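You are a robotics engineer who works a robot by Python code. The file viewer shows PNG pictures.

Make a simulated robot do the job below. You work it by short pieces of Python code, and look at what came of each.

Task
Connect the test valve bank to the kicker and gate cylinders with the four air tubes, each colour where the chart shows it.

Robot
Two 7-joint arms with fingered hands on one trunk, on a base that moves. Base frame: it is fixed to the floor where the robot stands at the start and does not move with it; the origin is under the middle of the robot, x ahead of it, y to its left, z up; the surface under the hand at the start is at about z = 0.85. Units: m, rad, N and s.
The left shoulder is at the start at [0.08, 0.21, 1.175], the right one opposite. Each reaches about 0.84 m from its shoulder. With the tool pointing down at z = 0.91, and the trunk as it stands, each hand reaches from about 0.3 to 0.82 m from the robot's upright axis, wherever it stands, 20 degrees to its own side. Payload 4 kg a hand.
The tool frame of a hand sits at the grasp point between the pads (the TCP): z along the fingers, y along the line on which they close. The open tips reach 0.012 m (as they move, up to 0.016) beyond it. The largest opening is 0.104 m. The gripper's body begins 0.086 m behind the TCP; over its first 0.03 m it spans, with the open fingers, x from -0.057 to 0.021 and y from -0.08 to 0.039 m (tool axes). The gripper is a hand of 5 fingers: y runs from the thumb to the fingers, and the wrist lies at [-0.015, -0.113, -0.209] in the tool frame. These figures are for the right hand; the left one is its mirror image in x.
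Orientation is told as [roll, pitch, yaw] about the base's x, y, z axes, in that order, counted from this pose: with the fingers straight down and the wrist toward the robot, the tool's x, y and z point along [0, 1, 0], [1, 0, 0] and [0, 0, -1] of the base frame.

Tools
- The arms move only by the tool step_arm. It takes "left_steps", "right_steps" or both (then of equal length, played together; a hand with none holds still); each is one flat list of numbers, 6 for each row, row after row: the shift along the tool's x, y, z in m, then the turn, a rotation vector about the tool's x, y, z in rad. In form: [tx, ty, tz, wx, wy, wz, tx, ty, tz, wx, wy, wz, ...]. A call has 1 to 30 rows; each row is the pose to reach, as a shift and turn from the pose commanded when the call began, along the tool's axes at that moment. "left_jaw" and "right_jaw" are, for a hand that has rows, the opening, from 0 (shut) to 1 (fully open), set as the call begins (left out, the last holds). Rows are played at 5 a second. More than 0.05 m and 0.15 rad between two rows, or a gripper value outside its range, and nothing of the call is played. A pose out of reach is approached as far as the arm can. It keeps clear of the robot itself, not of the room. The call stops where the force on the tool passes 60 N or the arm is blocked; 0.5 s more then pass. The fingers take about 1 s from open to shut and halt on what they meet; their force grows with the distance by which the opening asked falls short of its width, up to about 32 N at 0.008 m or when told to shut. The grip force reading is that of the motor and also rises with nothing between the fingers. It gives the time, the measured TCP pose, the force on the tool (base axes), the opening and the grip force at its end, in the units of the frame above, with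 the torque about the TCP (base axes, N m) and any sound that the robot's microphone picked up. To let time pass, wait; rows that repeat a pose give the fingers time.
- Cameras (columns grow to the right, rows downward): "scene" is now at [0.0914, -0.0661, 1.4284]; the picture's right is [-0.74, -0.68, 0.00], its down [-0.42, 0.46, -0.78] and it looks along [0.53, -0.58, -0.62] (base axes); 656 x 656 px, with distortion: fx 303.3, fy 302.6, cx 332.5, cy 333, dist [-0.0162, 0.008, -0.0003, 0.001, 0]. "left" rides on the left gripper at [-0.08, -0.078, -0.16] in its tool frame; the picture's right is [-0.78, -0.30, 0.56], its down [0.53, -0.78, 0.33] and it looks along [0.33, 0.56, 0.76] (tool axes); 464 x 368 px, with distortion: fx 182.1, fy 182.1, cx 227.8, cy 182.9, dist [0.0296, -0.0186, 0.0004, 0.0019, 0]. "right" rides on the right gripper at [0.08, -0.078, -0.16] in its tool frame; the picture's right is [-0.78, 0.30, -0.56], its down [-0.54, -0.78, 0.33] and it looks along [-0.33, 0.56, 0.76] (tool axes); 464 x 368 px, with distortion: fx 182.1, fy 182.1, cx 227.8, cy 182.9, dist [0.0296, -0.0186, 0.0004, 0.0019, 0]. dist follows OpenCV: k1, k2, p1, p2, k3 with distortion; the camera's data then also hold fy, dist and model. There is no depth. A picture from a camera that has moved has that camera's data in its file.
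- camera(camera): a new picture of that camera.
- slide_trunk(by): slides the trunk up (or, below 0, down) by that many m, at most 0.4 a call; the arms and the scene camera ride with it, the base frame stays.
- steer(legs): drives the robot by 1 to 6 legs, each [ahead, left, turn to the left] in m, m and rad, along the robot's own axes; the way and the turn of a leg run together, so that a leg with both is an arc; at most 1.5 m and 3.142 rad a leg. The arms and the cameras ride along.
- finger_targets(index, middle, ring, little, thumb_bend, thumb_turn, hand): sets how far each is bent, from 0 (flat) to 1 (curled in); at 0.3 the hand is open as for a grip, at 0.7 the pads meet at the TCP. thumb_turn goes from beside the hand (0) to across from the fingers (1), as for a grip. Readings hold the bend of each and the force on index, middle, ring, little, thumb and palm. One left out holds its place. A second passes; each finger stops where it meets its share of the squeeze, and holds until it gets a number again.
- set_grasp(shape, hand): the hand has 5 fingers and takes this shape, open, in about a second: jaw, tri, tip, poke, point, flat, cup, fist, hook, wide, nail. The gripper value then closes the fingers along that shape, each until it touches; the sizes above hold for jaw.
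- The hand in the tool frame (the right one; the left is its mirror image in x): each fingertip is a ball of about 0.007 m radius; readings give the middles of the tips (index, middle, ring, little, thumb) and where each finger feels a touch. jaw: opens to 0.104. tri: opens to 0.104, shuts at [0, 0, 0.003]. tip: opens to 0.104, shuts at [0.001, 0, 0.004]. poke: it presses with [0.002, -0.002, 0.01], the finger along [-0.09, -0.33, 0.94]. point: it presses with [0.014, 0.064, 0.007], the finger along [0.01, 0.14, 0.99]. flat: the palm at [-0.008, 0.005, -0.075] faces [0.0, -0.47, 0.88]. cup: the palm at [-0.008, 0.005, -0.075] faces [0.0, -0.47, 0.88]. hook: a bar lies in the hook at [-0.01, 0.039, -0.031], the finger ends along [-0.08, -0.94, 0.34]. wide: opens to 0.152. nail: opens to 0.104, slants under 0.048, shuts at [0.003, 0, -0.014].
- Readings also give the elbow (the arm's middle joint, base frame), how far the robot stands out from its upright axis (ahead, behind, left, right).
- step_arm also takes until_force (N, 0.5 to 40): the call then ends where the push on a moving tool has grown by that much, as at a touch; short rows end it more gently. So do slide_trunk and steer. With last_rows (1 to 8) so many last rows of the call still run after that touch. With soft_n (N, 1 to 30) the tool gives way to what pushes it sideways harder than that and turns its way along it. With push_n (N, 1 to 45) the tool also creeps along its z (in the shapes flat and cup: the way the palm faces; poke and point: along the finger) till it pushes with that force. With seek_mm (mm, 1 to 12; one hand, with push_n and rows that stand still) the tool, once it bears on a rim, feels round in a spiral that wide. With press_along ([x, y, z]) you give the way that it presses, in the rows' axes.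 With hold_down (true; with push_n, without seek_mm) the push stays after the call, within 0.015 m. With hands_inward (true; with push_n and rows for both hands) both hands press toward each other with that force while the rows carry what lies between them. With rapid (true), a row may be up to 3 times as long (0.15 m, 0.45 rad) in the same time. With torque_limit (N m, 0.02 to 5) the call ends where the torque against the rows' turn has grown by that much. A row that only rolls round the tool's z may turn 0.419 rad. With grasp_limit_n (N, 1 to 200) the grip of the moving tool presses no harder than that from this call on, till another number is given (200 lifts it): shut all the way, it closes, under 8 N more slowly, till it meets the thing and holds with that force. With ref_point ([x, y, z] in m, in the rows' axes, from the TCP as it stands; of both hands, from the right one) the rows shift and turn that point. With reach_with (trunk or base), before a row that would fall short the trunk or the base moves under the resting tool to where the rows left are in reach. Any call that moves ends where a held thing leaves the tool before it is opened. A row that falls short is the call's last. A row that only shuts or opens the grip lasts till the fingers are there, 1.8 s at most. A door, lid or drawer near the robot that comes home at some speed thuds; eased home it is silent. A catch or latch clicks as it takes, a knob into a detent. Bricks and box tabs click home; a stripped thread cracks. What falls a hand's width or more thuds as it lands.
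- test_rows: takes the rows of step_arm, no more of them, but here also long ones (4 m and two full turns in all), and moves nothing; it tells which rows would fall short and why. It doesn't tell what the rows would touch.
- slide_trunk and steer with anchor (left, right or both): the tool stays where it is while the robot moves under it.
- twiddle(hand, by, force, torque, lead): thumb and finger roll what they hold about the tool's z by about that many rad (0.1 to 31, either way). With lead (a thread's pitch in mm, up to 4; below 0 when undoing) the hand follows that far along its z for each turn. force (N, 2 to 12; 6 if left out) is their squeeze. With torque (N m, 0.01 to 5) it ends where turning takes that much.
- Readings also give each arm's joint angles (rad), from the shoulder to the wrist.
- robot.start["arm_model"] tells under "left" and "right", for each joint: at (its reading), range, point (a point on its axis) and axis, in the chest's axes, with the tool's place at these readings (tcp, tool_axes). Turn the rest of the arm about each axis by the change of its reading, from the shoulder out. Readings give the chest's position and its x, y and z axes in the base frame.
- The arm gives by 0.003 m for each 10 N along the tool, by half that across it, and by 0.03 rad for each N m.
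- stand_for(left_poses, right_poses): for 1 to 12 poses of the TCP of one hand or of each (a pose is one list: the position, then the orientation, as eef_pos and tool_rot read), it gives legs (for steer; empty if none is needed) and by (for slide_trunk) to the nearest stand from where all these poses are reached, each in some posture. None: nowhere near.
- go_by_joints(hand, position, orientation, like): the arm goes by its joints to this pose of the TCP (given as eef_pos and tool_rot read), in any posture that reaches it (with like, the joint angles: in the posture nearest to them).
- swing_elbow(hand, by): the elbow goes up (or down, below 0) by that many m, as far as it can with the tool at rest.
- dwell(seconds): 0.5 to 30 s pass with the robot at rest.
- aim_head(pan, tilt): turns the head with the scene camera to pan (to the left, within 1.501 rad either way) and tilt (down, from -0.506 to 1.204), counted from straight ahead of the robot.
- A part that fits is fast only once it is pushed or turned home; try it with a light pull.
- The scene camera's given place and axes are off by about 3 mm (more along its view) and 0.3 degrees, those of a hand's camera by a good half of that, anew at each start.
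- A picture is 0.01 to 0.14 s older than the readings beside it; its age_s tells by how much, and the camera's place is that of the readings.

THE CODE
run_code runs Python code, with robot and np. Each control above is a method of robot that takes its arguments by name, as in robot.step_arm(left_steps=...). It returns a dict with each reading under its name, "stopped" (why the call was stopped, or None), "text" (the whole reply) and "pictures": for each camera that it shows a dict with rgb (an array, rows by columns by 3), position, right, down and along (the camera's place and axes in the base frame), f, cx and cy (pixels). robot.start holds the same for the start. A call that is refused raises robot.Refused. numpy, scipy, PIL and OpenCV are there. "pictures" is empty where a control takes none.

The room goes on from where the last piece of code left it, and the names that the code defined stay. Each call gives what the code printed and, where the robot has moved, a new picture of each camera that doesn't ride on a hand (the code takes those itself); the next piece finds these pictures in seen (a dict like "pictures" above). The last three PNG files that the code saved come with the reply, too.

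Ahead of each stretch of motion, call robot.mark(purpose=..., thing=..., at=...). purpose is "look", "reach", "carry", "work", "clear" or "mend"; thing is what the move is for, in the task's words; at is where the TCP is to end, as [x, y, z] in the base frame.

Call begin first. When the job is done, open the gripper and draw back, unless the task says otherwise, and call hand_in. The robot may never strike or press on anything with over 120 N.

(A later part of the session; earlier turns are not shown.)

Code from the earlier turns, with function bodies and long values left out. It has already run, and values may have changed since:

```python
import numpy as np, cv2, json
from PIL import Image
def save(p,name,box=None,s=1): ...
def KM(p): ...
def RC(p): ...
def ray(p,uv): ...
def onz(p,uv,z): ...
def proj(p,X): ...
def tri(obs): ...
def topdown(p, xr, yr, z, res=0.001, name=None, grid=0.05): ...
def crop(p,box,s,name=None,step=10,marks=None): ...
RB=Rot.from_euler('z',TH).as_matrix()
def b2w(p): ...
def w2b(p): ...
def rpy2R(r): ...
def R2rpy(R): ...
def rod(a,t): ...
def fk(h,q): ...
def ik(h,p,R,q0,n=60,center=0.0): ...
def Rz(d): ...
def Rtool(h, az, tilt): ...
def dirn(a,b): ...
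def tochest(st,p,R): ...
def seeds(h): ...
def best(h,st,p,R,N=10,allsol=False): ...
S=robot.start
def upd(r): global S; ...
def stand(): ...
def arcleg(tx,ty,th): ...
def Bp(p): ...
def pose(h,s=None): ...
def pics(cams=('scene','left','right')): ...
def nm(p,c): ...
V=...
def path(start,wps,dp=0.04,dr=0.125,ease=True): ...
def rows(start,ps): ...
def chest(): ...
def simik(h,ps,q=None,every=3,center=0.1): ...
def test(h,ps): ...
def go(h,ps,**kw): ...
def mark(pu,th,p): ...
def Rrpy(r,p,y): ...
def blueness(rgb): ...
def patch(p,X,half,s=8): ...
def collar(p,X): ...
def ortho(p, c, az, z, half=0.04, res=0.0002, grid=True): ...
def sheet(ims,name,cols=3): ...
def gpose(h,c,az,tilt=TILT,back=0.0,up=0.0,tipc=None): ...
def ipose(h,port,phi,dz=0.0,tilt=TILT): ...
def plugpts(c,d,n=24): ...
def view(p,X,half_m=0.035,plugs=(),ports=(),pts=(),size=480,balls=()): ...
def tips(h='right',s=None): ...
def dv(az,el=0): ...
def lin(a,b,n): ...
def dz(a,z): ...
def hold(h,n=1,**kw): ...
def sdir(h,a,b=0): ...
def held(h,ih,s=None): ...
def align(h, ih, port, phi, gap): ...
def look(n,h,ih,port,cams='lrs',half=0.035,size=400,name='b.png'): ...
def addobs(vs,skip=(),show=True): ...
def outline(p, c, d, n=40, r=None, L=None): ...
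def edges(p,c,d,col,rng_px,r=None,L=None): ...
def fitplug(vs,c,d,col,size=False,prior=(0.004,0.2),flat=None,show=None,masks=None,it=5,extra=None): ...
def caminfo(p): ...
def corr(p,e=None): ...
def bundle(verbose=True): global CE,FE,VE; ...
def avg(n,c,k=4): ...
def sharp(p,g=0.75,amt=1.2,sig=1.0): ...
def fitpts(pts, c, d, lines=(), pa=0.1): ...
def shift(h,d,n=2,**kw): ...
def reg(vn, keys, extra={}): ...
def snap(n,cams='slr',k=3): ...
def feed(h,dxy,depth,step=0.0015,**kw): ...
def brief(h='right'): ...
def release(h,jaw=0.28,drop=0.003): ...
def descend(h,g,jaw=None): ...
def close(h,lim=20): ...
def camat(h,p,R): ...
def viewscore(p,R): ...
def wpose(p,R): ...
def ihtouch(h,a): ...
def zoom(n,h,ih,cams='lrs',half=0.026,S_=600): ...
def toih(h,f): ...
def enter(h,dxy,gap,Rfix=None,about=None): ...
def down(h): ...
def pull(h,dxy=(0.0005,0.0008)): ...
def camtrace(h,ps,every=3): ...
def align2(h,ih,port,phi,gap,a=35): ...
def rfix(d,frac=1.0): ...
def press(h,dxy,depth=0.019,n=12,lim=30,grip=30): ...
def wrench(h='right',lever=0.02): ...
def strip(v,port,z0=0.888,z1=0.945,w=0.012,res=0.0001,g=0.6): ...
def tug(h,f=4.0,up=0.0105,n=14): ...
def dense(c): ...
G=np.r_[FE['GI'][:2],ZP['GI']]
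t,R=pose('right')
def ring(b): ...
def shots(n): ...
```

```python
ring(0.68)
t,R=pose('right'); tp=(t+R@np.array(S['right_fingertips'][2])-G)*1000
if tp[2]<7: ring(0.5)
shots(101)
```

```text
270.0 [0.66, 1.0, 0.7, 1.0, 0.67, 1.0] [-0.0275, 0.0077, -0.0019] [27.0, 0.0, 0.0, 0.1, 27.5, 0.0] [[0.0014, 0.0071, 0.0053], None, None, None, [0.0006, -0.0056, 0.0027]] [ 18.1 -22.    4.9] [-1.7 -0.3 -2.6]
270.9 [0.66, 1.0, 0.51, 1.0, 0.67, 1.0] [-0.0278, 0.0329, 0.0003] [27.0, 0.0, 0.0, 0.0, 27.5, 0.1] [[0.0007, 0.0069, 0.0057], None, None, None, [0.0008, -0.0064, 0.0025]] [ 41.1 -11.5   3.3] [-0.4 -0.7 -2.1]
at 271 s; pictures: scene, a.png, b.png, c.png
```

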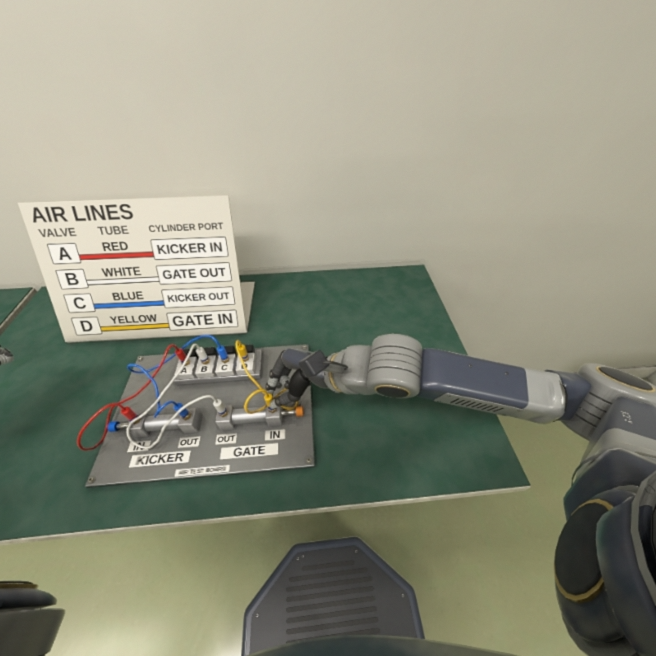

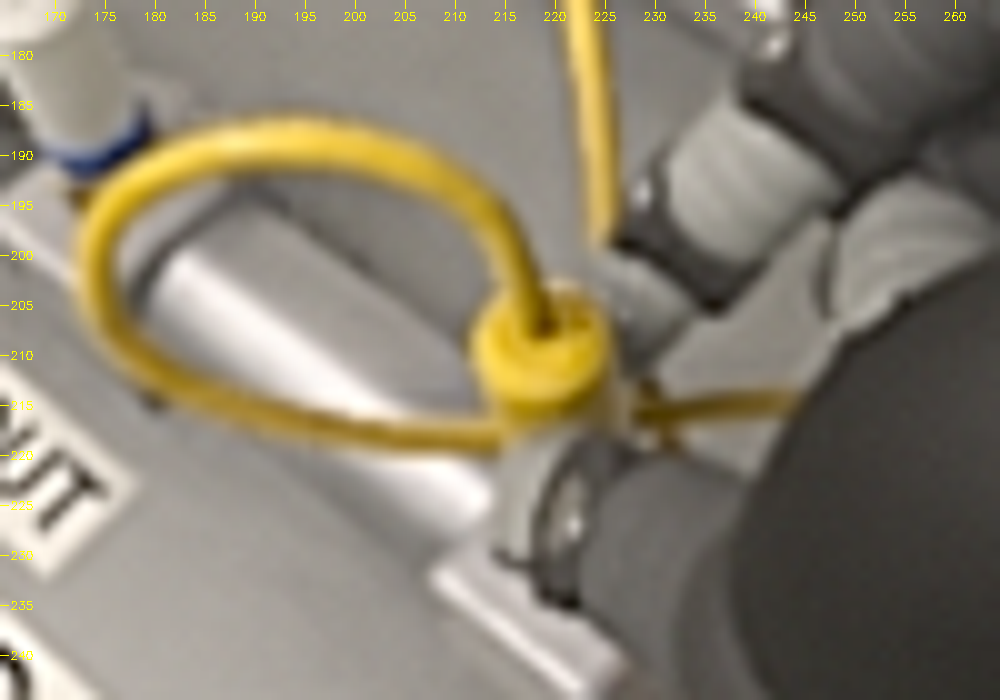

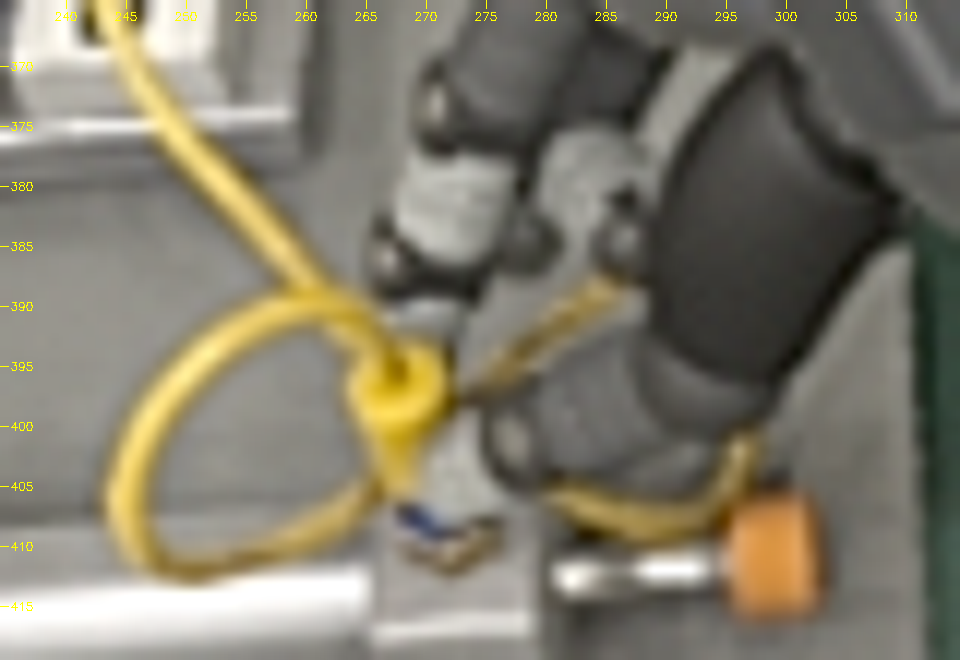

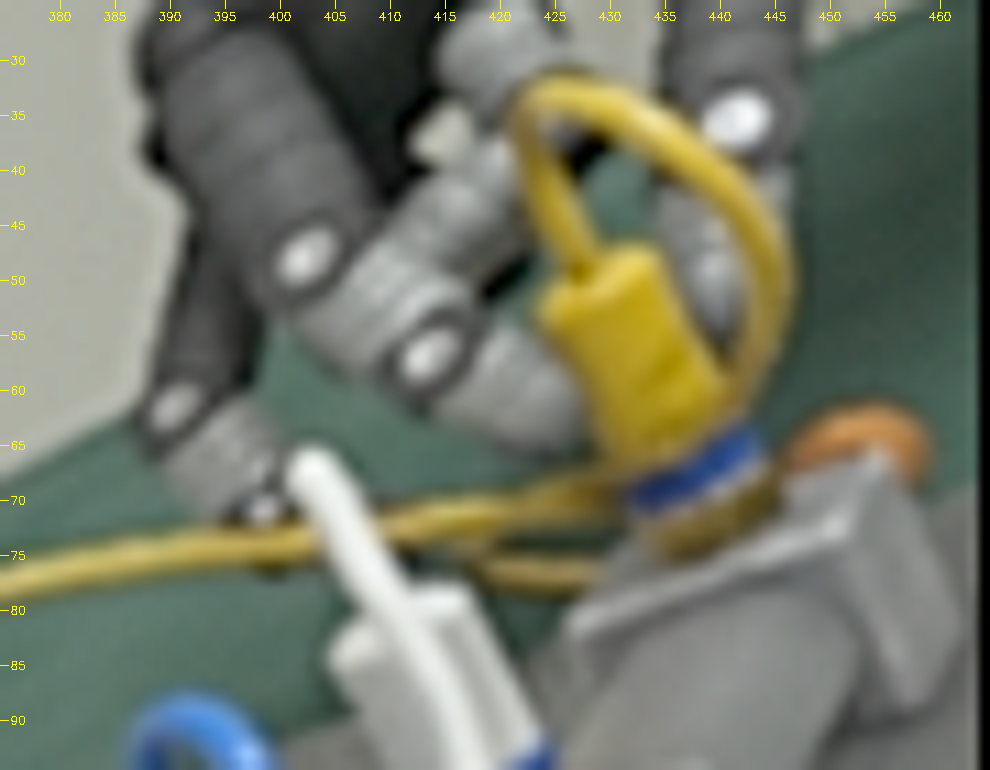

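```python
a=pose('right'); tt=S['right_touch']; m=a[0]+a[1]@((np.array(tt[0])+np.array(tt[4]))/2); print(m-G)
def yaw(a,m,deg,n):
    return [(m+Rz(deg*k/n)@(a[0]-m),Rz(deg*k/n)@a[1]) for k in range(1,n+1)]
ps=yaw(a,m,-45,9); q=simik('right',ps,every=1); camtrace('right',ps,2)
print(robot.test_rows(right_steps=rows(a,ps))['text'])
```

```text
[ 0.00166325 -0.00137779  0.01872998]
0 err 0.0000 mg 0.48 [ 0.73  1.   -1.64  2.09  0.71 -0.91  1.35] elb [ 0.04 -0.04  1.  ] wr [0.09 0.25 1.07]
1 err 0.0000 mg 0.44 [ 0.72  0.91 -1.62  2.12  0.56 -1.01  1.44] elb [ 0.03 -0.03  0.98] wr [0.08 0.25 1.07]
2 err 0.0000 mg 0.41 [ 0.69  0.82 -1.61  2.16  0.43 -1.11  1.51] elb [ 0.02 -0.01  0.96] wr [0.06 0.26 1.07]
3 err 0.0000 mg 0.39 [ 0.66  0.74 -1.6   2.18  0.3  -1.21  1.57] elb [0.01 0.   0.94] wr [0.05 0.27 1.07]
4 err 0.0000 mg 0.37 [ 0.61  0.66 -1.58  2.2   0.17 -1.31  1.62] elb [0.   0.02 0.92] wr [0.04 0.28 1.07]
5 err 0.0000 mg 0.36 [ 0.54  0.58 -1.54  2.2   0.04 -1.4   1.65] elb [-0.01  0.04  0.91] wr [0.02 0.29 1.07]
6 err 0.0000 mg 0.37 [ 0.45  0.49 -1.49  2.2  -0.09 -1.48  1.68] elb [-0.02  0.06  0.9 ] wr [0.01 0.3  1.07]
7 err 0.0000 mg 0.38 [ 0.33  0.41 -1.4   2.19 -0.22 -1.56  1.7 ] elb [-0.03  0.09  0.88] wr [0.   0.32 1.07]
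8 err 0.0000 mg 0.38 [ 0.18  0.36 -1.29  2.17 -0.34 -1.62  1.73] elb [-0.04  0.11  0.88] wr [-0.01  0.33  1.07]
cam [(0.1, 0.36, 1.1), (0.09, 0.37, 1.1), (0.08, 0.38, 1.1), (0.07, 0.4, 1.1), (0.07, 0.41, 1.1), (0.07, 0.41, 1.1)]
every row is in reach
right fingertips at the last pose, as now bent (base frame): [[0.762, -0.44, 0.925], [0.739, -0.395, 0.965], [0.729, -0.438, 0.909], [0.72, -0.372, 0.956], [0.776, -0.424, 0.925]]
at 271 s; pictures: scene
```

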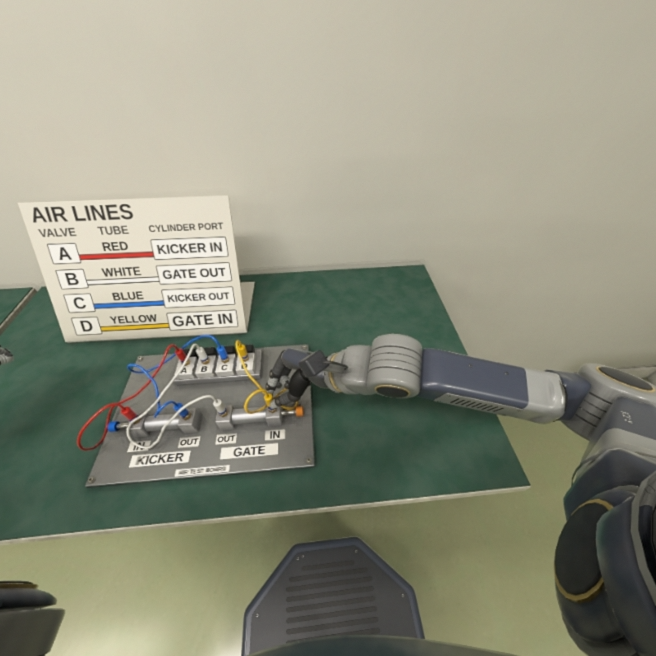

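```python
q=simik('right',ps,every=1,center=0.0)
```

```text
0 err 0.0000 mg 0.48 [ 0.73  1.03 -1.66  2.09  0.71 -0.89  1.39] elb [ 0.04 -0.04  1.01] wr [0.09 0.25 1.07]
1 err 0.0000 mg 0.44 [ 0.71  0.97 -1.66  2.12  0.57 -0.98  1.5 ] elb [ 0.04 -0.03  0.99] wr [0.08 0.25 1.07]
2 err 0.0000 mg 0.41 [ 0.69  0.91 -1.66  2.16  0.44 -1.07  1.6 ] elb [ 0.04 -0.02  0.98] wr [0.06 0.26 1.07]
3 err 0.0000 mg 0.39 [ 0.65  0.86 -1.65  2.18  0.32 -1.18  1.69] elb [ 0.03 -0.01  0.97] wr [0.05 0.27 1.07]
4 err 0.0000 mg 0.37 [ 0.6   0.82 -1.65  2.2   0.21 -1.28  1.78] elb [0.03 0.   0.96] wr [0.04 0.28 1.07]
5 err 0.0000 mg 0.36 [ 0.53  0.78 -1.64  2.2   0.11 -1.39  1.86] elb [0.03 0.02 0.95] wr [0.02 0.29 1.07]
6 err 0.0000 mg 0.37 [ 0.46  0.74 -1.62  2.2   0.02 -1.49  1.93] elb [0.04 0.04 0.94] wr [0.01 0.3  1.07]
7 err 0.0000 mg 0.38 [ 0.37  0.72 -1.59  2.19 -0.06 -1.6   2.  ] elb [0.04 0.05 0.93] wr [0.   0.32 1.07]
8 err 0.0000 mg 0.30 [ 0.28  0.7  -1.56  2.17 -0.13 -1.7   2.06] elb [0.04 0.07 0.93] wr [-0.01  0.33  1.07]
at 271 s; pictures: none, as the robot has not moved
```

```python
r=upd(robot.swing_elbow(hand='right',by=0.12)); brief('right'); wrench()
a=pose('right'); tt=S['right_touch']; m=a[0]+a[1]@((np.array(tt[0])+np.array(tt[4]))/2)
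ps=yaw(a,m,-25,6); q=simik('right',ps,every=5,center=0.0)
F=np.array(S['right_wrist_force'])
if np.linalg.norm(F)<9 and w2b(S['right_elbow'])[2]>1.08:
    go('right',ps,until_force=10); wrench(); print(S['right_touch'],S['right_bend'])
shots(102)
```

```text
right t 272.1 pos [0.1612 0.4225 0.9269] z [-0.234  0.612 -0.756] F [-0.3 -1.3 -1.7] w 0.0058 g 27.3 ff [27.0, 0.0, 0.0, 0.0, 27.5, 0.0] q [0.641, 1.484, -1.878, 2.054, 0.724, -0.527, 1.73] elb [ 0.09 -0.05  1.14] HEARD None
F [-0.3 -1.3 -1.7] T [ 0.004 -0.009 -0.02 ] M grip [ 0.013 -0.009 -0.022] M hole [ 0.039 -0.015 -0.022]
0 err 0.0000 mg 0.48 [ 0.65  1.41 -1.85  2.08  0.64 -0.63  1.8 ] elb [ 0.09 -0.05  1.12] wr [0.1  0.25 1.07]
5 err 0.0000 mg 0.37 [ 0.53  1.16 -1.79  2.2   0.28 -1.2   2.14] elb [ 0.09 -0.01  1.04] wr [0.04 0.28 1.07]
right t 273.6 pos [0.1596 0.421  0.9263] z [ 0.048  0.653 -0.756] F [-0.5 -0.8  1.2] w 0.0052 g 24.5 ff [23.4, 0.0, 0.0, 0.0, 26.3, 0.0] q [0.538, 1.141, -1.799, 2.203, 0.25, -1.208, 2.124] elb [ 0.09 -0.02  1.04] HEARD None
F [-0.5 -0.8  1.2] T [-0.017  0.014  0.01 ] M grip [-0.019  0.015  0.009] M hole [-0.004  0.004  0.009]
[[0.0021, 0.007, 0.0042], None, None, None, [0.0004, -0.0048, 0.0027]] [0.66, 1.0, 0.5, 1.0, 0.67, 1.0]
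at 274 s; pictures: scene, a.png, b.png, c.png
```

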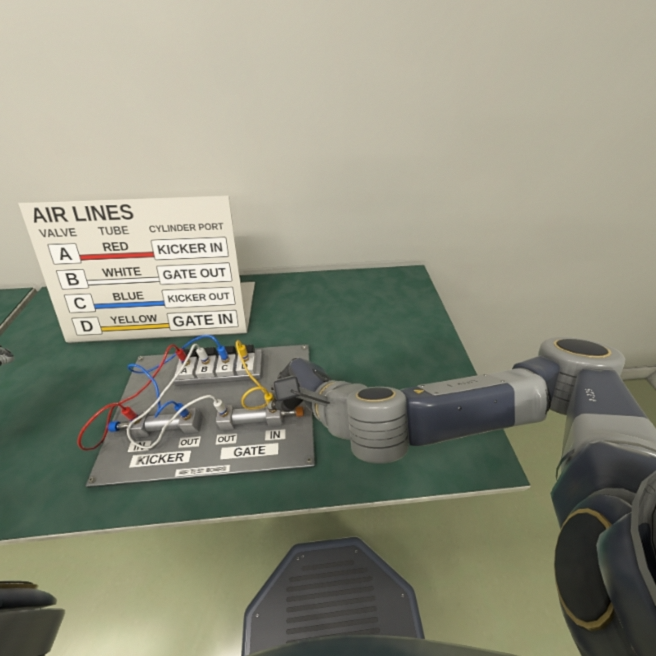

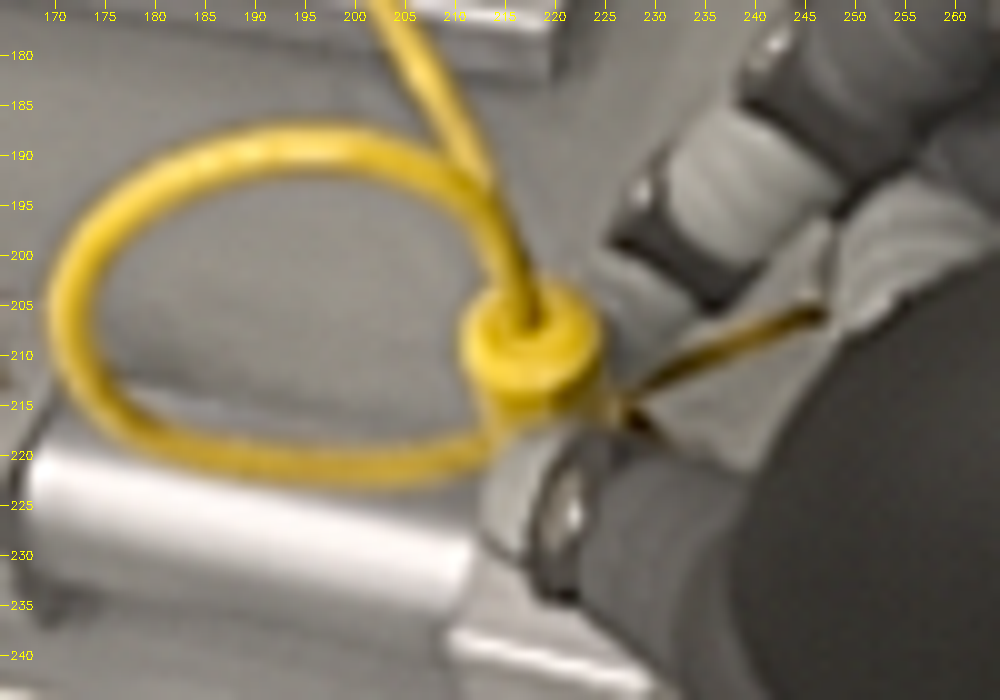

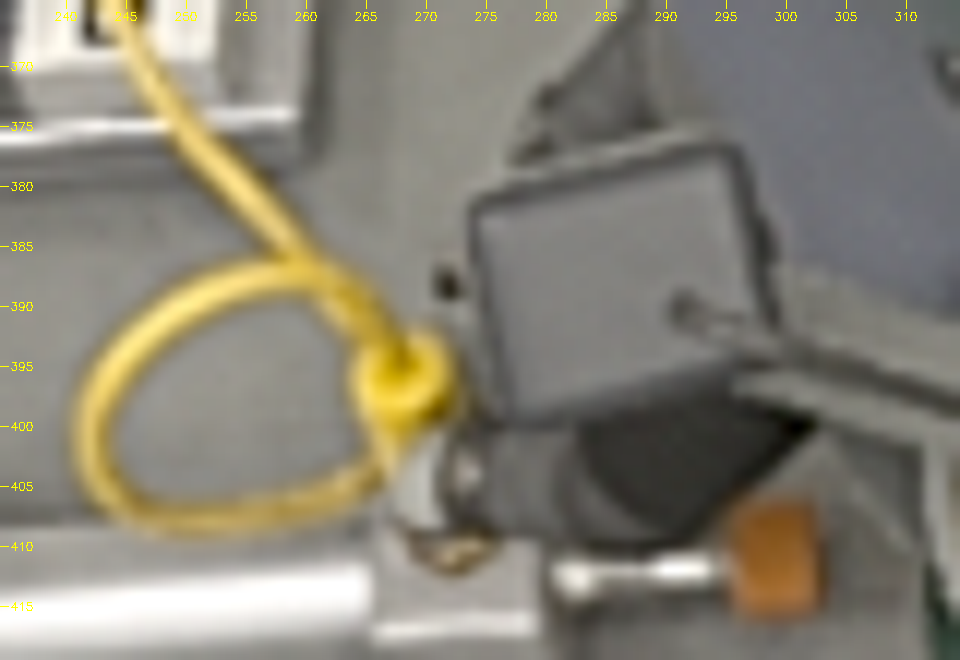

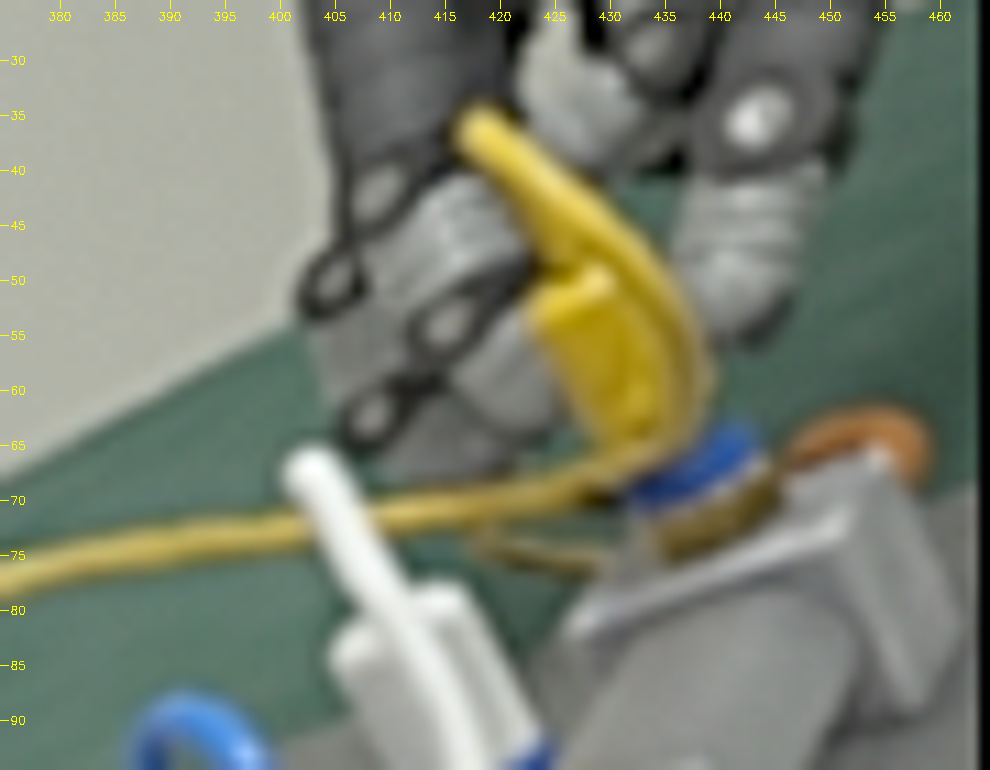

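```python
def tri_tube(n,cr,cs,cl,step=25):
    ds,dl=dense(np.array(cs)),dense(np.array(cl))
    for uv in dense(np.array(cr))[::step]:
        zs=np.arange(0.885,0.95,0.0005); X=np.array([onz(corr(V['r%d'%n]),uv,z) for z in zs]).reshape(-1,3)
        es=np.min(np.linalg.norm(proj(corr(V['s%d'%n]),X)[:,None]-ds[None],axis=2),1)
        el=np.min(np.linalg.norm(proj(corr(V['l%d'%n]),X)[:,None]-dl[None],axis=2),1)
        i=np.argmin(el+np.where(X[:,2]>G[2]+0.016,5,0)); d=(X[i]-G)*1000
        print(uv.round(1),d.round(1),'r %.1f'%np.hypot(*d[:2]),es[i].round(1),el[i].round(1))
print(proj(corr(V['r102']),G)[0], proj(corr(V['r102']),G+[0,0,0.029])[0],proj(corr(V['s102']),G+[0,0,0.029])[0])
tri_tube(102,[(195,221.7),(205,221.6),(212,220.2),(220,217.5),(228,214),(235,210.3),(245,206)],[(246,407.8),(252,408.4),(258,407.5),(263,405.7),(266,404),(274,398),(285,389)],[(435,54),(438,60),(437,64),(434,66.5),(428,68.3),(420,70.5),(412,73)],30)
```

```text
[220.89769665 224.16425292] [217.80141397 211.69486329] [268.9432948  396.97517466]
[195.  221.7] [-8.  26.4 11. ] r 27.6 0.6 0.1
[199. 222.] [-7.  22.3 10. ] r 23.3 0.6 0.0
[203.  221.8] [-5.2 18.4  8.5] r 19.2 0.5 0.1
[207.  221.3] [-2.8 14.9  6.5] r 15.2 0.5 0.0
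[210.9 220.5] [-0.3 11.3  5. ] r 11.3 0.4 0.1
[214.7 219.4] [2.6 7.8 3.5] r 8.2 0.3 0.0
[218.5 218.1] [5.6 4.2 2.5] r 7.0 0.2 0.1
[222.2 216.6] [8.8 0.7 1.5] r 8.9 0.1 0.0
[225.9 215. ] [12.  -2.9  1. ] r 12.3 0.1 0.1
[229.5 213.3] [15.7 -6.3  0. ] r 16.9 0.1 0.1
[233.  211.4] [19.3 -9.7 -0.5] r 21.6 0.0 0.1
[236.5 209.5] [ 22.9 -13.2  -1. ] r 26.4 0.1 0.1
[240.1 207.8] [ 26.7 -16.8  -2. ] r 31.5 0.1 0.1
[243.8 206.4] [ 30.2 -20.8  -3. ] r 36.6 0.1 0.1
at 274 s; pictures: none, as the robot has not moved
```

```python
a=pose('right'); tt=S['right_touch']; m=a[0]+a[1]@((np.array(tt[0])+np.array(tt[4]))/2)
ps=yaw(a,m,-35,7); q=simik('right',ps,every=1,center=0.0); camtrace('right',ps,2)
print(robot.test_rows(right_steps=rows(a,ps))['text'])
```

```text
0 err 0.0000 mg 0.36 [ 0.49  1.1  -1.79  2.2   0.19 -1.32  2.19] elb [0.09 0.   1.03] wr [0.02 0.29 1.07]
1 err 0.0000 mg 0.37 [ 0.42  1.06 -1.77  2.2   0.14 -1.45  2.25] elb [0.1  0.02 1.02] wr [0.01 0.3  1.07]
2 err 0.0000 mg 0.38 [ 0.35  1.03 -1.75  2.19  0.1  -1.58  2.31] elb [0.1  0.04 1.01] wr [0.   0.32 1.07]
3 err 0.0000 mg 0.31 [ 0.27  1.   -1.72  2.17  0.06 -1.7   2.37] elb [0.1  0.06 1.  ] wr [-0.01  0.33  1.07]
4 err 0.0000 mg 0.19 [ 0.19  0.97 -1.68  2.14  0.04 -1.81  2.42] elb [0.1  0.08 1.  ] wr [-0.01  0.35  1.07]
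5 err 0.0000 mg 0.09 [ 0.1   0.95 -1.64  2.1   0.01 -1.92  2.47] elb [0.1  0.1  0.99] wr [-0.02  0.36  1.07]
6 err 0.0000 mg 0.02 [ 0.01  0.72 -1.46  2.06 -0.23 -1.99  2.28] elb [0.06 0.12 0.94] wr [-0.02  0.38  1.07]
cam [(0.07, 0.39, 1.1), (0.07, 0.4, 1.1), (0.07, 0.42, 1.1), (0.07, 0.44, 1.1), (0.07, 0.44, 1.1)]
every row is in reach
right fingertips at the last pose, as now bent (base frame): [[0.761, -0.438, 0.925], [0.751, -0.388, 0.965], [0.729, -0.428, 0.909], [0.738, -0.362, 0.956], [0.779, -0.426, 0.925]]
at 274 s; pictures: scene
```

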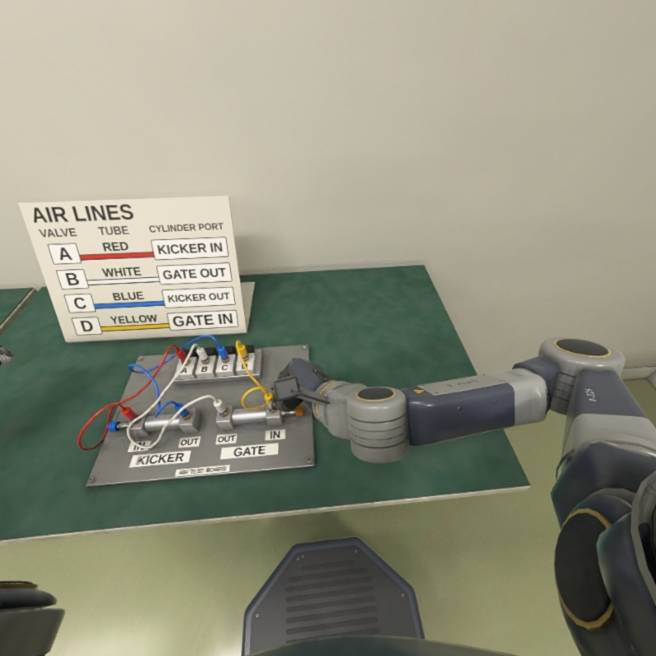

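```python
ps=yaw(a,m,-25,6)
go('right',ps,until_force=10); wrench(); print(S['right_touch'],S['right_bend'])
shots(103)
print(proj(corr(V['r103']),G)[0], proj(corr(V['r103']),G+[0,0,0.029])[0])
```

```text
right t 275.3 pos [0.1569 0.4224 0.9269] z [ 0.316  0.568 -0.76 ] F [-3.1  0.1 -0.2] w 0.0051 g 24.8 ff [23.1, 0.1, 0.1, 0.1, 26.9, 0.0] q [0.162, 0.99, -1.684, 2.14, 0.056, -1.831, 2.433] elb [0.11 0.08 1.  ] HEARD None
F [-3.1  0.1 -0.2] T [-0.016  0.037  0.02 ] M grip [-0.015  0.028  0.011] M hole [-0.017 -0.034  0.011]
[[0.0014, 0.007, 0.0046], None, None, None, [0.0007, -0.0052, 0.0043]] [0.66, 1.0, 0.5, 1.0, 0.67, 1.0]
[223.59341503 223.98356377] [220.91222697 211.60527716]
at 275 s; pictures: scene, a.png, b.png, c.png
```

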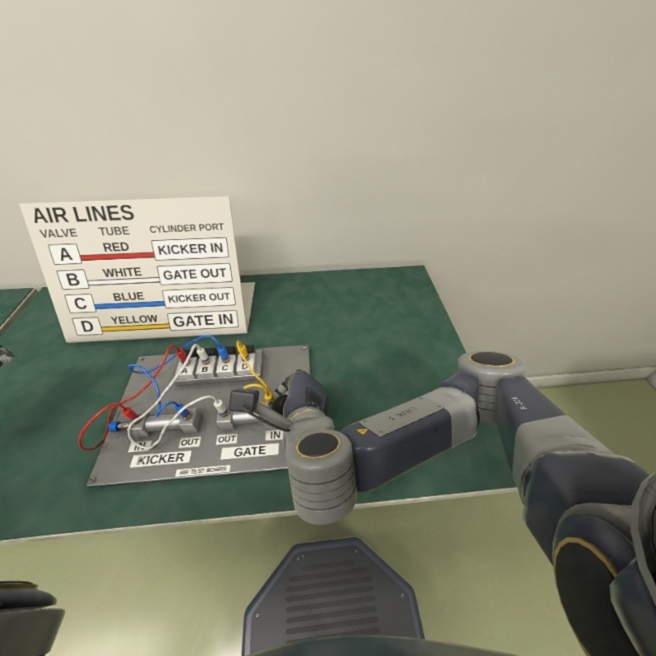

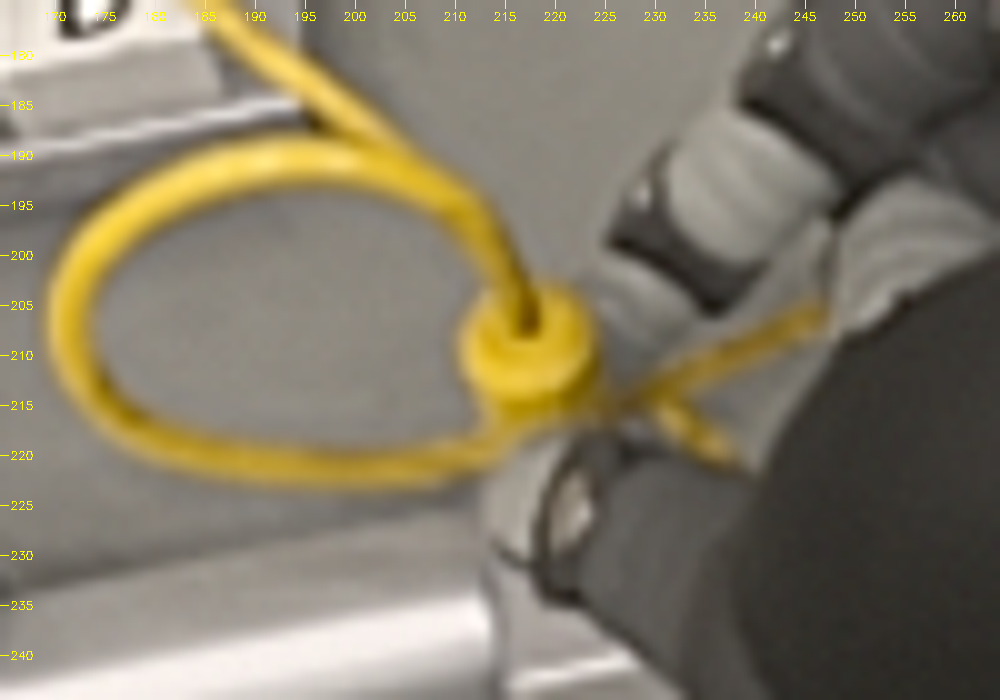

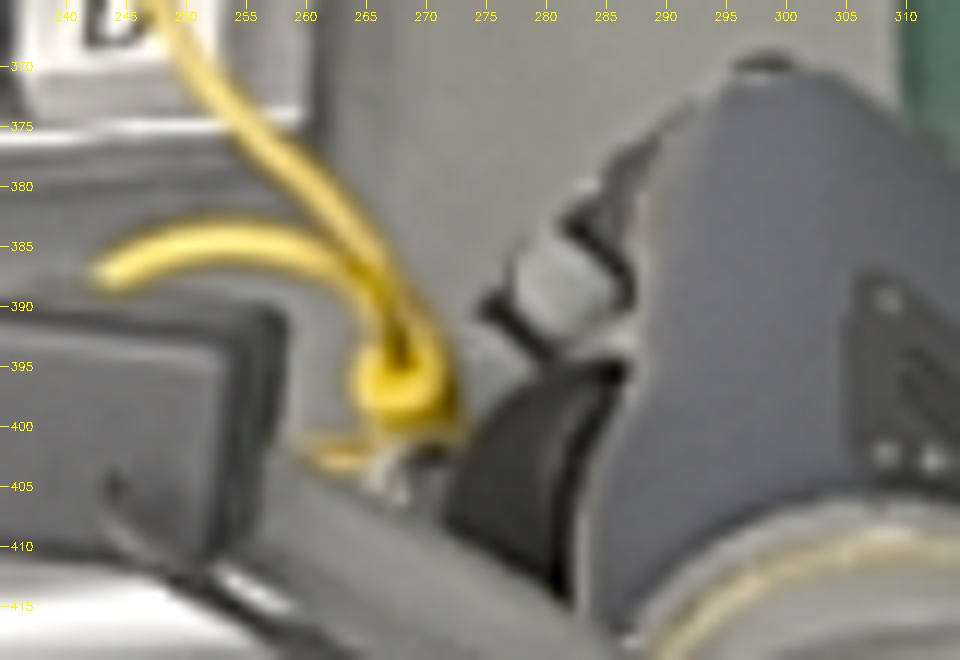

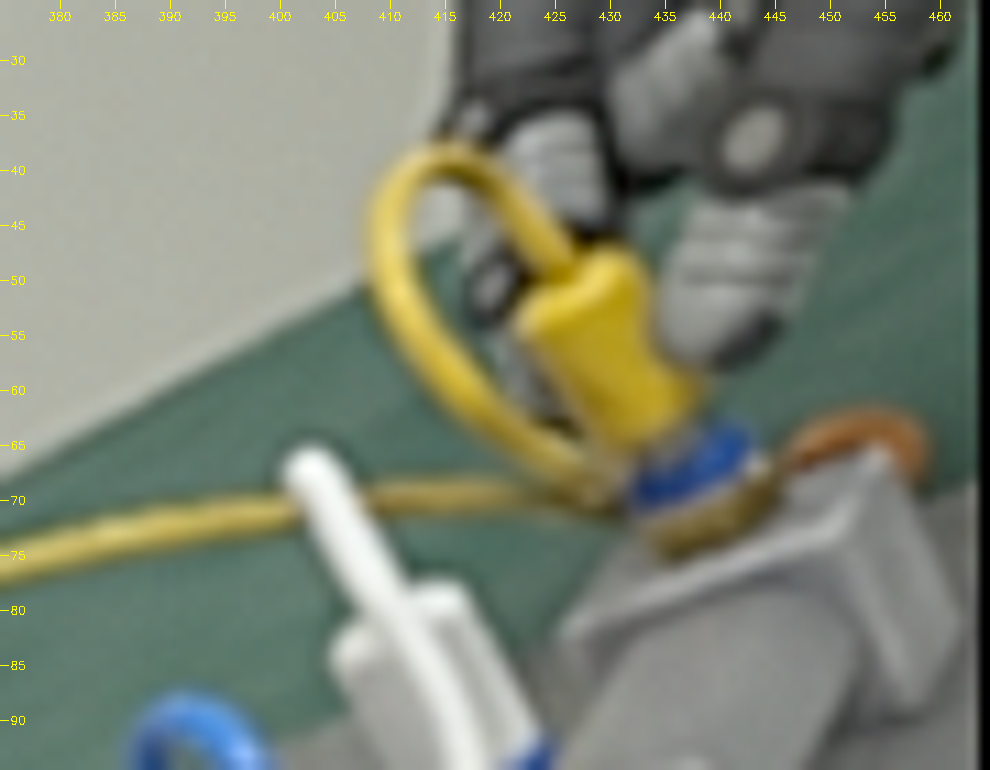

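```python
crop(sharp(V['l103'],g=0.5),(415,45,450,80),20,'a.png',step=5)
save(V['r103'],'b.png',s=2)
# plug top from the two fixed views, then shift the hand camera's picture to match
from scipy.optimize import least_squares
def top(x): return np.r_[proj(corr(V['l103']),x)[0]-(427.6,50.8),proj(corr(V['s103']),x)[0]-(267.8,396.3)]
s=least_squares(top,G+[0,0,0.03]); print((s.x-G)*1000,s.fun.round(1)); off=proj(corr(V['r103']),s.x)[0]-(217.3,208.6); print(off)
cr=np.array([(178,217.5),(185,220.2),(195,221.5),(205,221.5),(212,220.3),(220,217.6),(228,214.2),(235,210.8),(245,206.5)])+off
tri_tube(103,cr,[(260,402),(263,403),(266,402.7),(272,401)],[(411,54),(415,60),(420,64.3),(425,67.3),(429,69),(432,70)],25)
```

```text
[ 2.01093709  2.43672328 30.51688541] [ 0.4  0.1 -0.1 -0.5]
[0.79706536 1.03789852]
[178.8 218.5] [ 2.3 43.4 28. ] r 43.4 16.5 0.0
[182.8 220.4] [ 1.8 40.5 23.5] r 40.5 14.0 0.0
[187.1 221.5] [ 3.9 38.  15.5] r 38.2 11.4 3.2
[191.5 222.2] [ 2.  33.3 15.5] r 33.4 8.8 0.3
[195.9 222.5] [ 2.2 29.2 12.5] r 29.3 6.0 0.0
[200.3 222.7] [ 2.5 24.9  9.5] r 25.0 3.3 0.1
[204.7 222.6] [ 3.  20.4  6.5] r 20.6 0.9 0.1
[209.1 222.1] [ 4.1 15.8  3.5] r 16.3 0.0 0.1
[213.4 221.2] [ 5.2 10.9  1.5] r 12.1 0.1 0.2
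[217.6 219.8] [ 6.9  6.  -0.5] r 9.1 0.2 0.1
[221.8 218.3] [ 8.8  1.  -2.5] r 8.9 0.4 0.1
[225.8 216.6] [10.8 -4.2 -4. ] r 11.5 2.6 0.0
[229.9 214.7] [12.9 -9.4 -5.5] r 16.0 5.7 0.1
[233.8 212.8] [ 15.2 -14.7  -7. ] r 21.2 8.9 0.0
[237.8 210.9] [ 17.6 -20.2  -8.5] r 26.8 12.2 0.0
[241.8 209.1] [ 19.8 -25.8 -10. ] r 32.6 15.4 0.0
at 275 s; pictures: a.png, b.png
```

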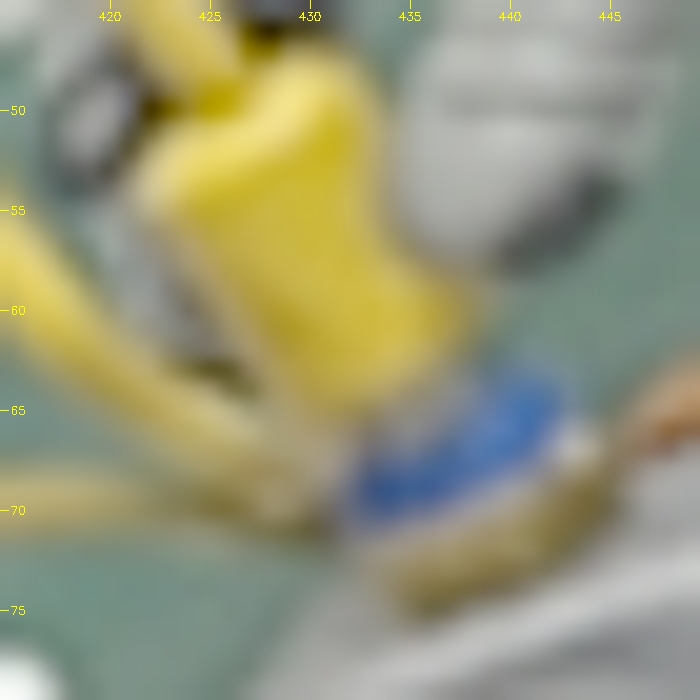

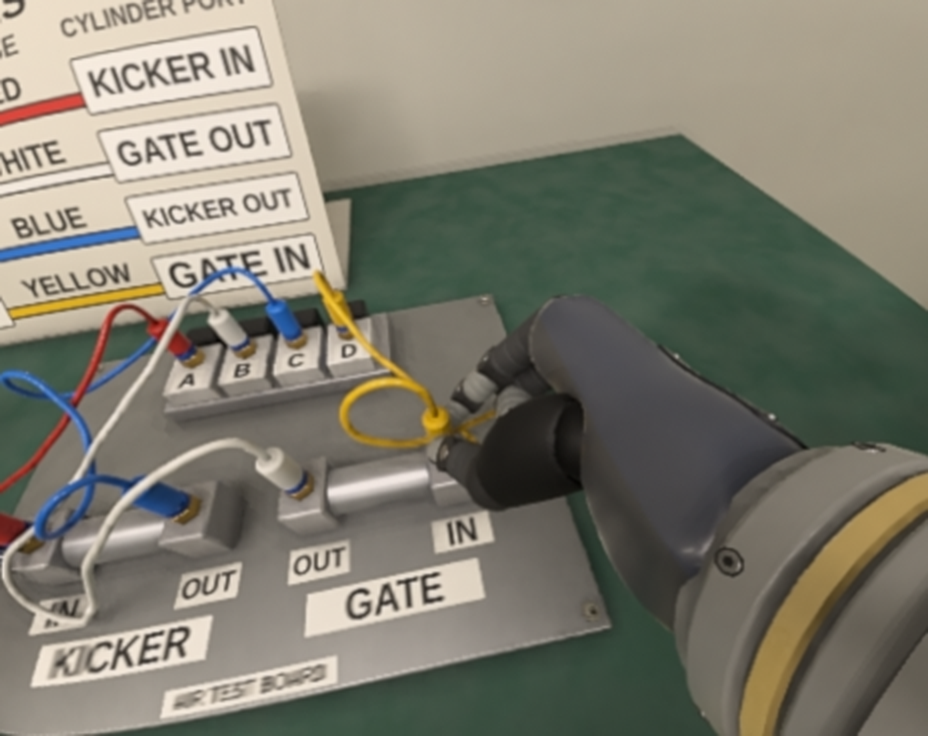

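```python
a=pose('right')
mark('work','yellow tube plug into GATE IN',a[0]+[0,0,-0.007])
r=go('right',lin(a,(a[0]+[-0.0028,-0.0009,-0.0155],a[1]),10),until_force=28); print('sunk',a[0][2]-pose('right')[0][2],S['right_touch'],S['right_bend']); wrench(); print(r.get('heard'))
snap(104); V['l104']['ve']=V['l86']['ve']; V['s104']['ve']=V['s86']['ve']
Image.fromarray(np.hstack([strip('l104',k) for k in ['GI','GO','D']]+[strip('l96','GI')])).save('b.png')
crop(sharp(V['l104'],g=0.5),(415,45,450,80),20,'a.png',step=5)
```

```text
right t 277.6 pos [0.1555 0.421  0.9176] z [ 0.329  0.575 -0.75 ] F [-1.6 -4.5 12. ] w 0.0048 g 27.2 ff [26.4, 0.0, 0.0, 0.0, 28.9, 0.0] q [0.182, 0.965, -1.731, 2.133, 0.003, -1.81, 2.457] elb [0.1  0.08 1.  ] HEARD snap
sunk 0.009299999999999975 [[0.0023, 0.0063, 0.0053], None, None, None, [0.0016, -0.0049, 0.0021]] [0.66, 1.0, 0.5, 1.0, 0.67, 1.0]
F [-1.6 -4.5 12. ] T [ 0.039 -0.092  0.01 ] M grip [ 0.009 -0.064  0.016] M hole [ 0.098 -0.096  0.016]
snap
at 278 s; pictures: scene, b.png, a.png
```

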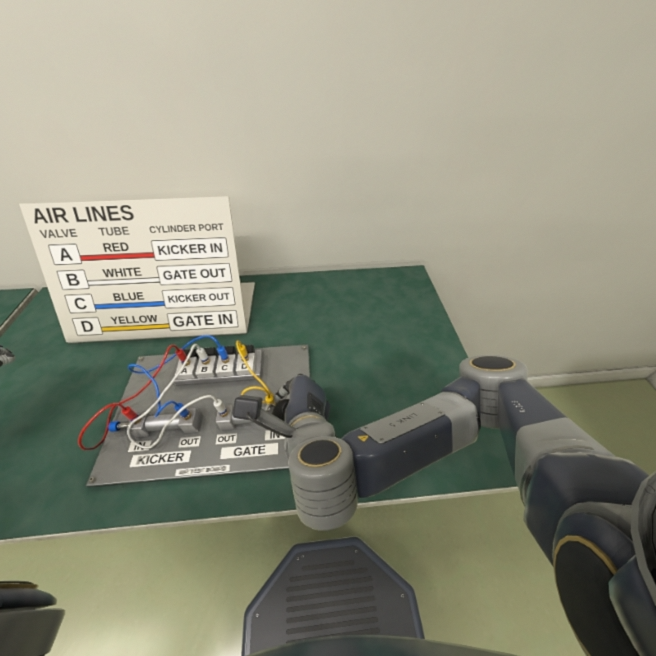

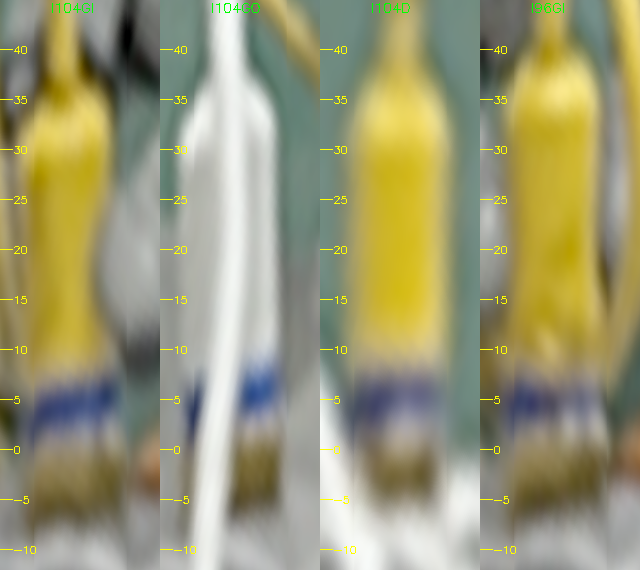

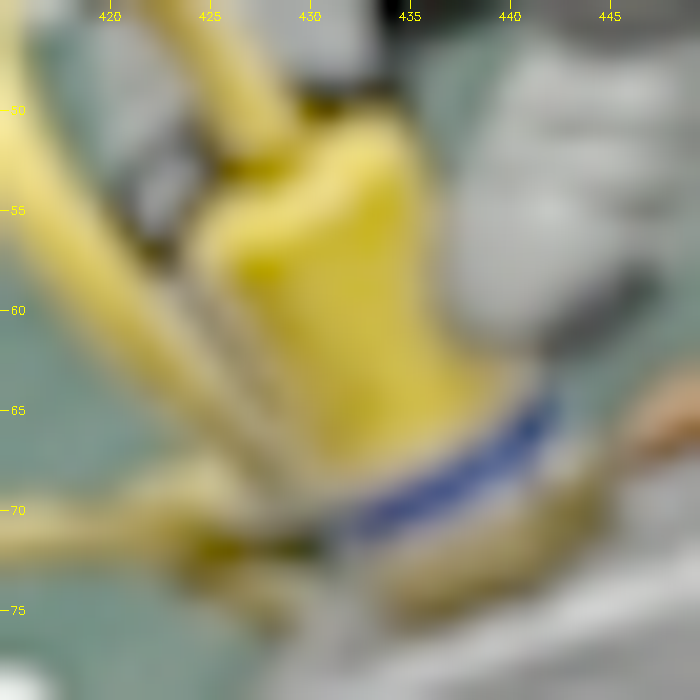

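```python
z0=pose('right')[0][2]
shift('right',(0.0008,-0.0003,0.0095),4); wrench(); print('rose',pose('right')[0][2]-z0)
snap(105); V['l105']['ve']=V['l86']['ve']; V['s105']['ve']=V['s86']['ve']
Image.fromarray(np.hstack([strip('l105',k) for k in ['GI','GO','D']]+[strip('l104','GI')])).save('b.png')
t,R=pose('right')
for i in range(5): print(((t+R@np.array(S['right_fingertips'][i])-G)*1000).round(1))
save(V['r105'],'a.png',s=2)
```

```text
right t 278.7 pos [0.1568 0.4221 0.9199] z [ 0.317  0.569 -0.759] F [-2.  -3.1 -1.3] w 0.0048 g 26.2 ff [25.0, 0.0, 0.0, 0.1, 27.1, 0.0] q [0.173, 0.969, -1.712, 2.135, 0.023, -1.82, 2.44] elb [0.11 0.08 1.  ] HEARD None
F [-2.  -3.1 -1.3] T [-0.035  0.007 -0.01 ] M grip [-0.025 -0.001 -0.008] M hole [ 0.038 -0.041 -0.008]
rose 0.0023000000000000798
[ 9.  -6.4 12.9]
[-27.3 -42.2  53.9]
[ 18.6 -39.4  -3. ]
[-41.8 -68.3  43.5]
[-8.6  0.5 12.8]
at 279 s; pictures: scene, b.png, a.png
```

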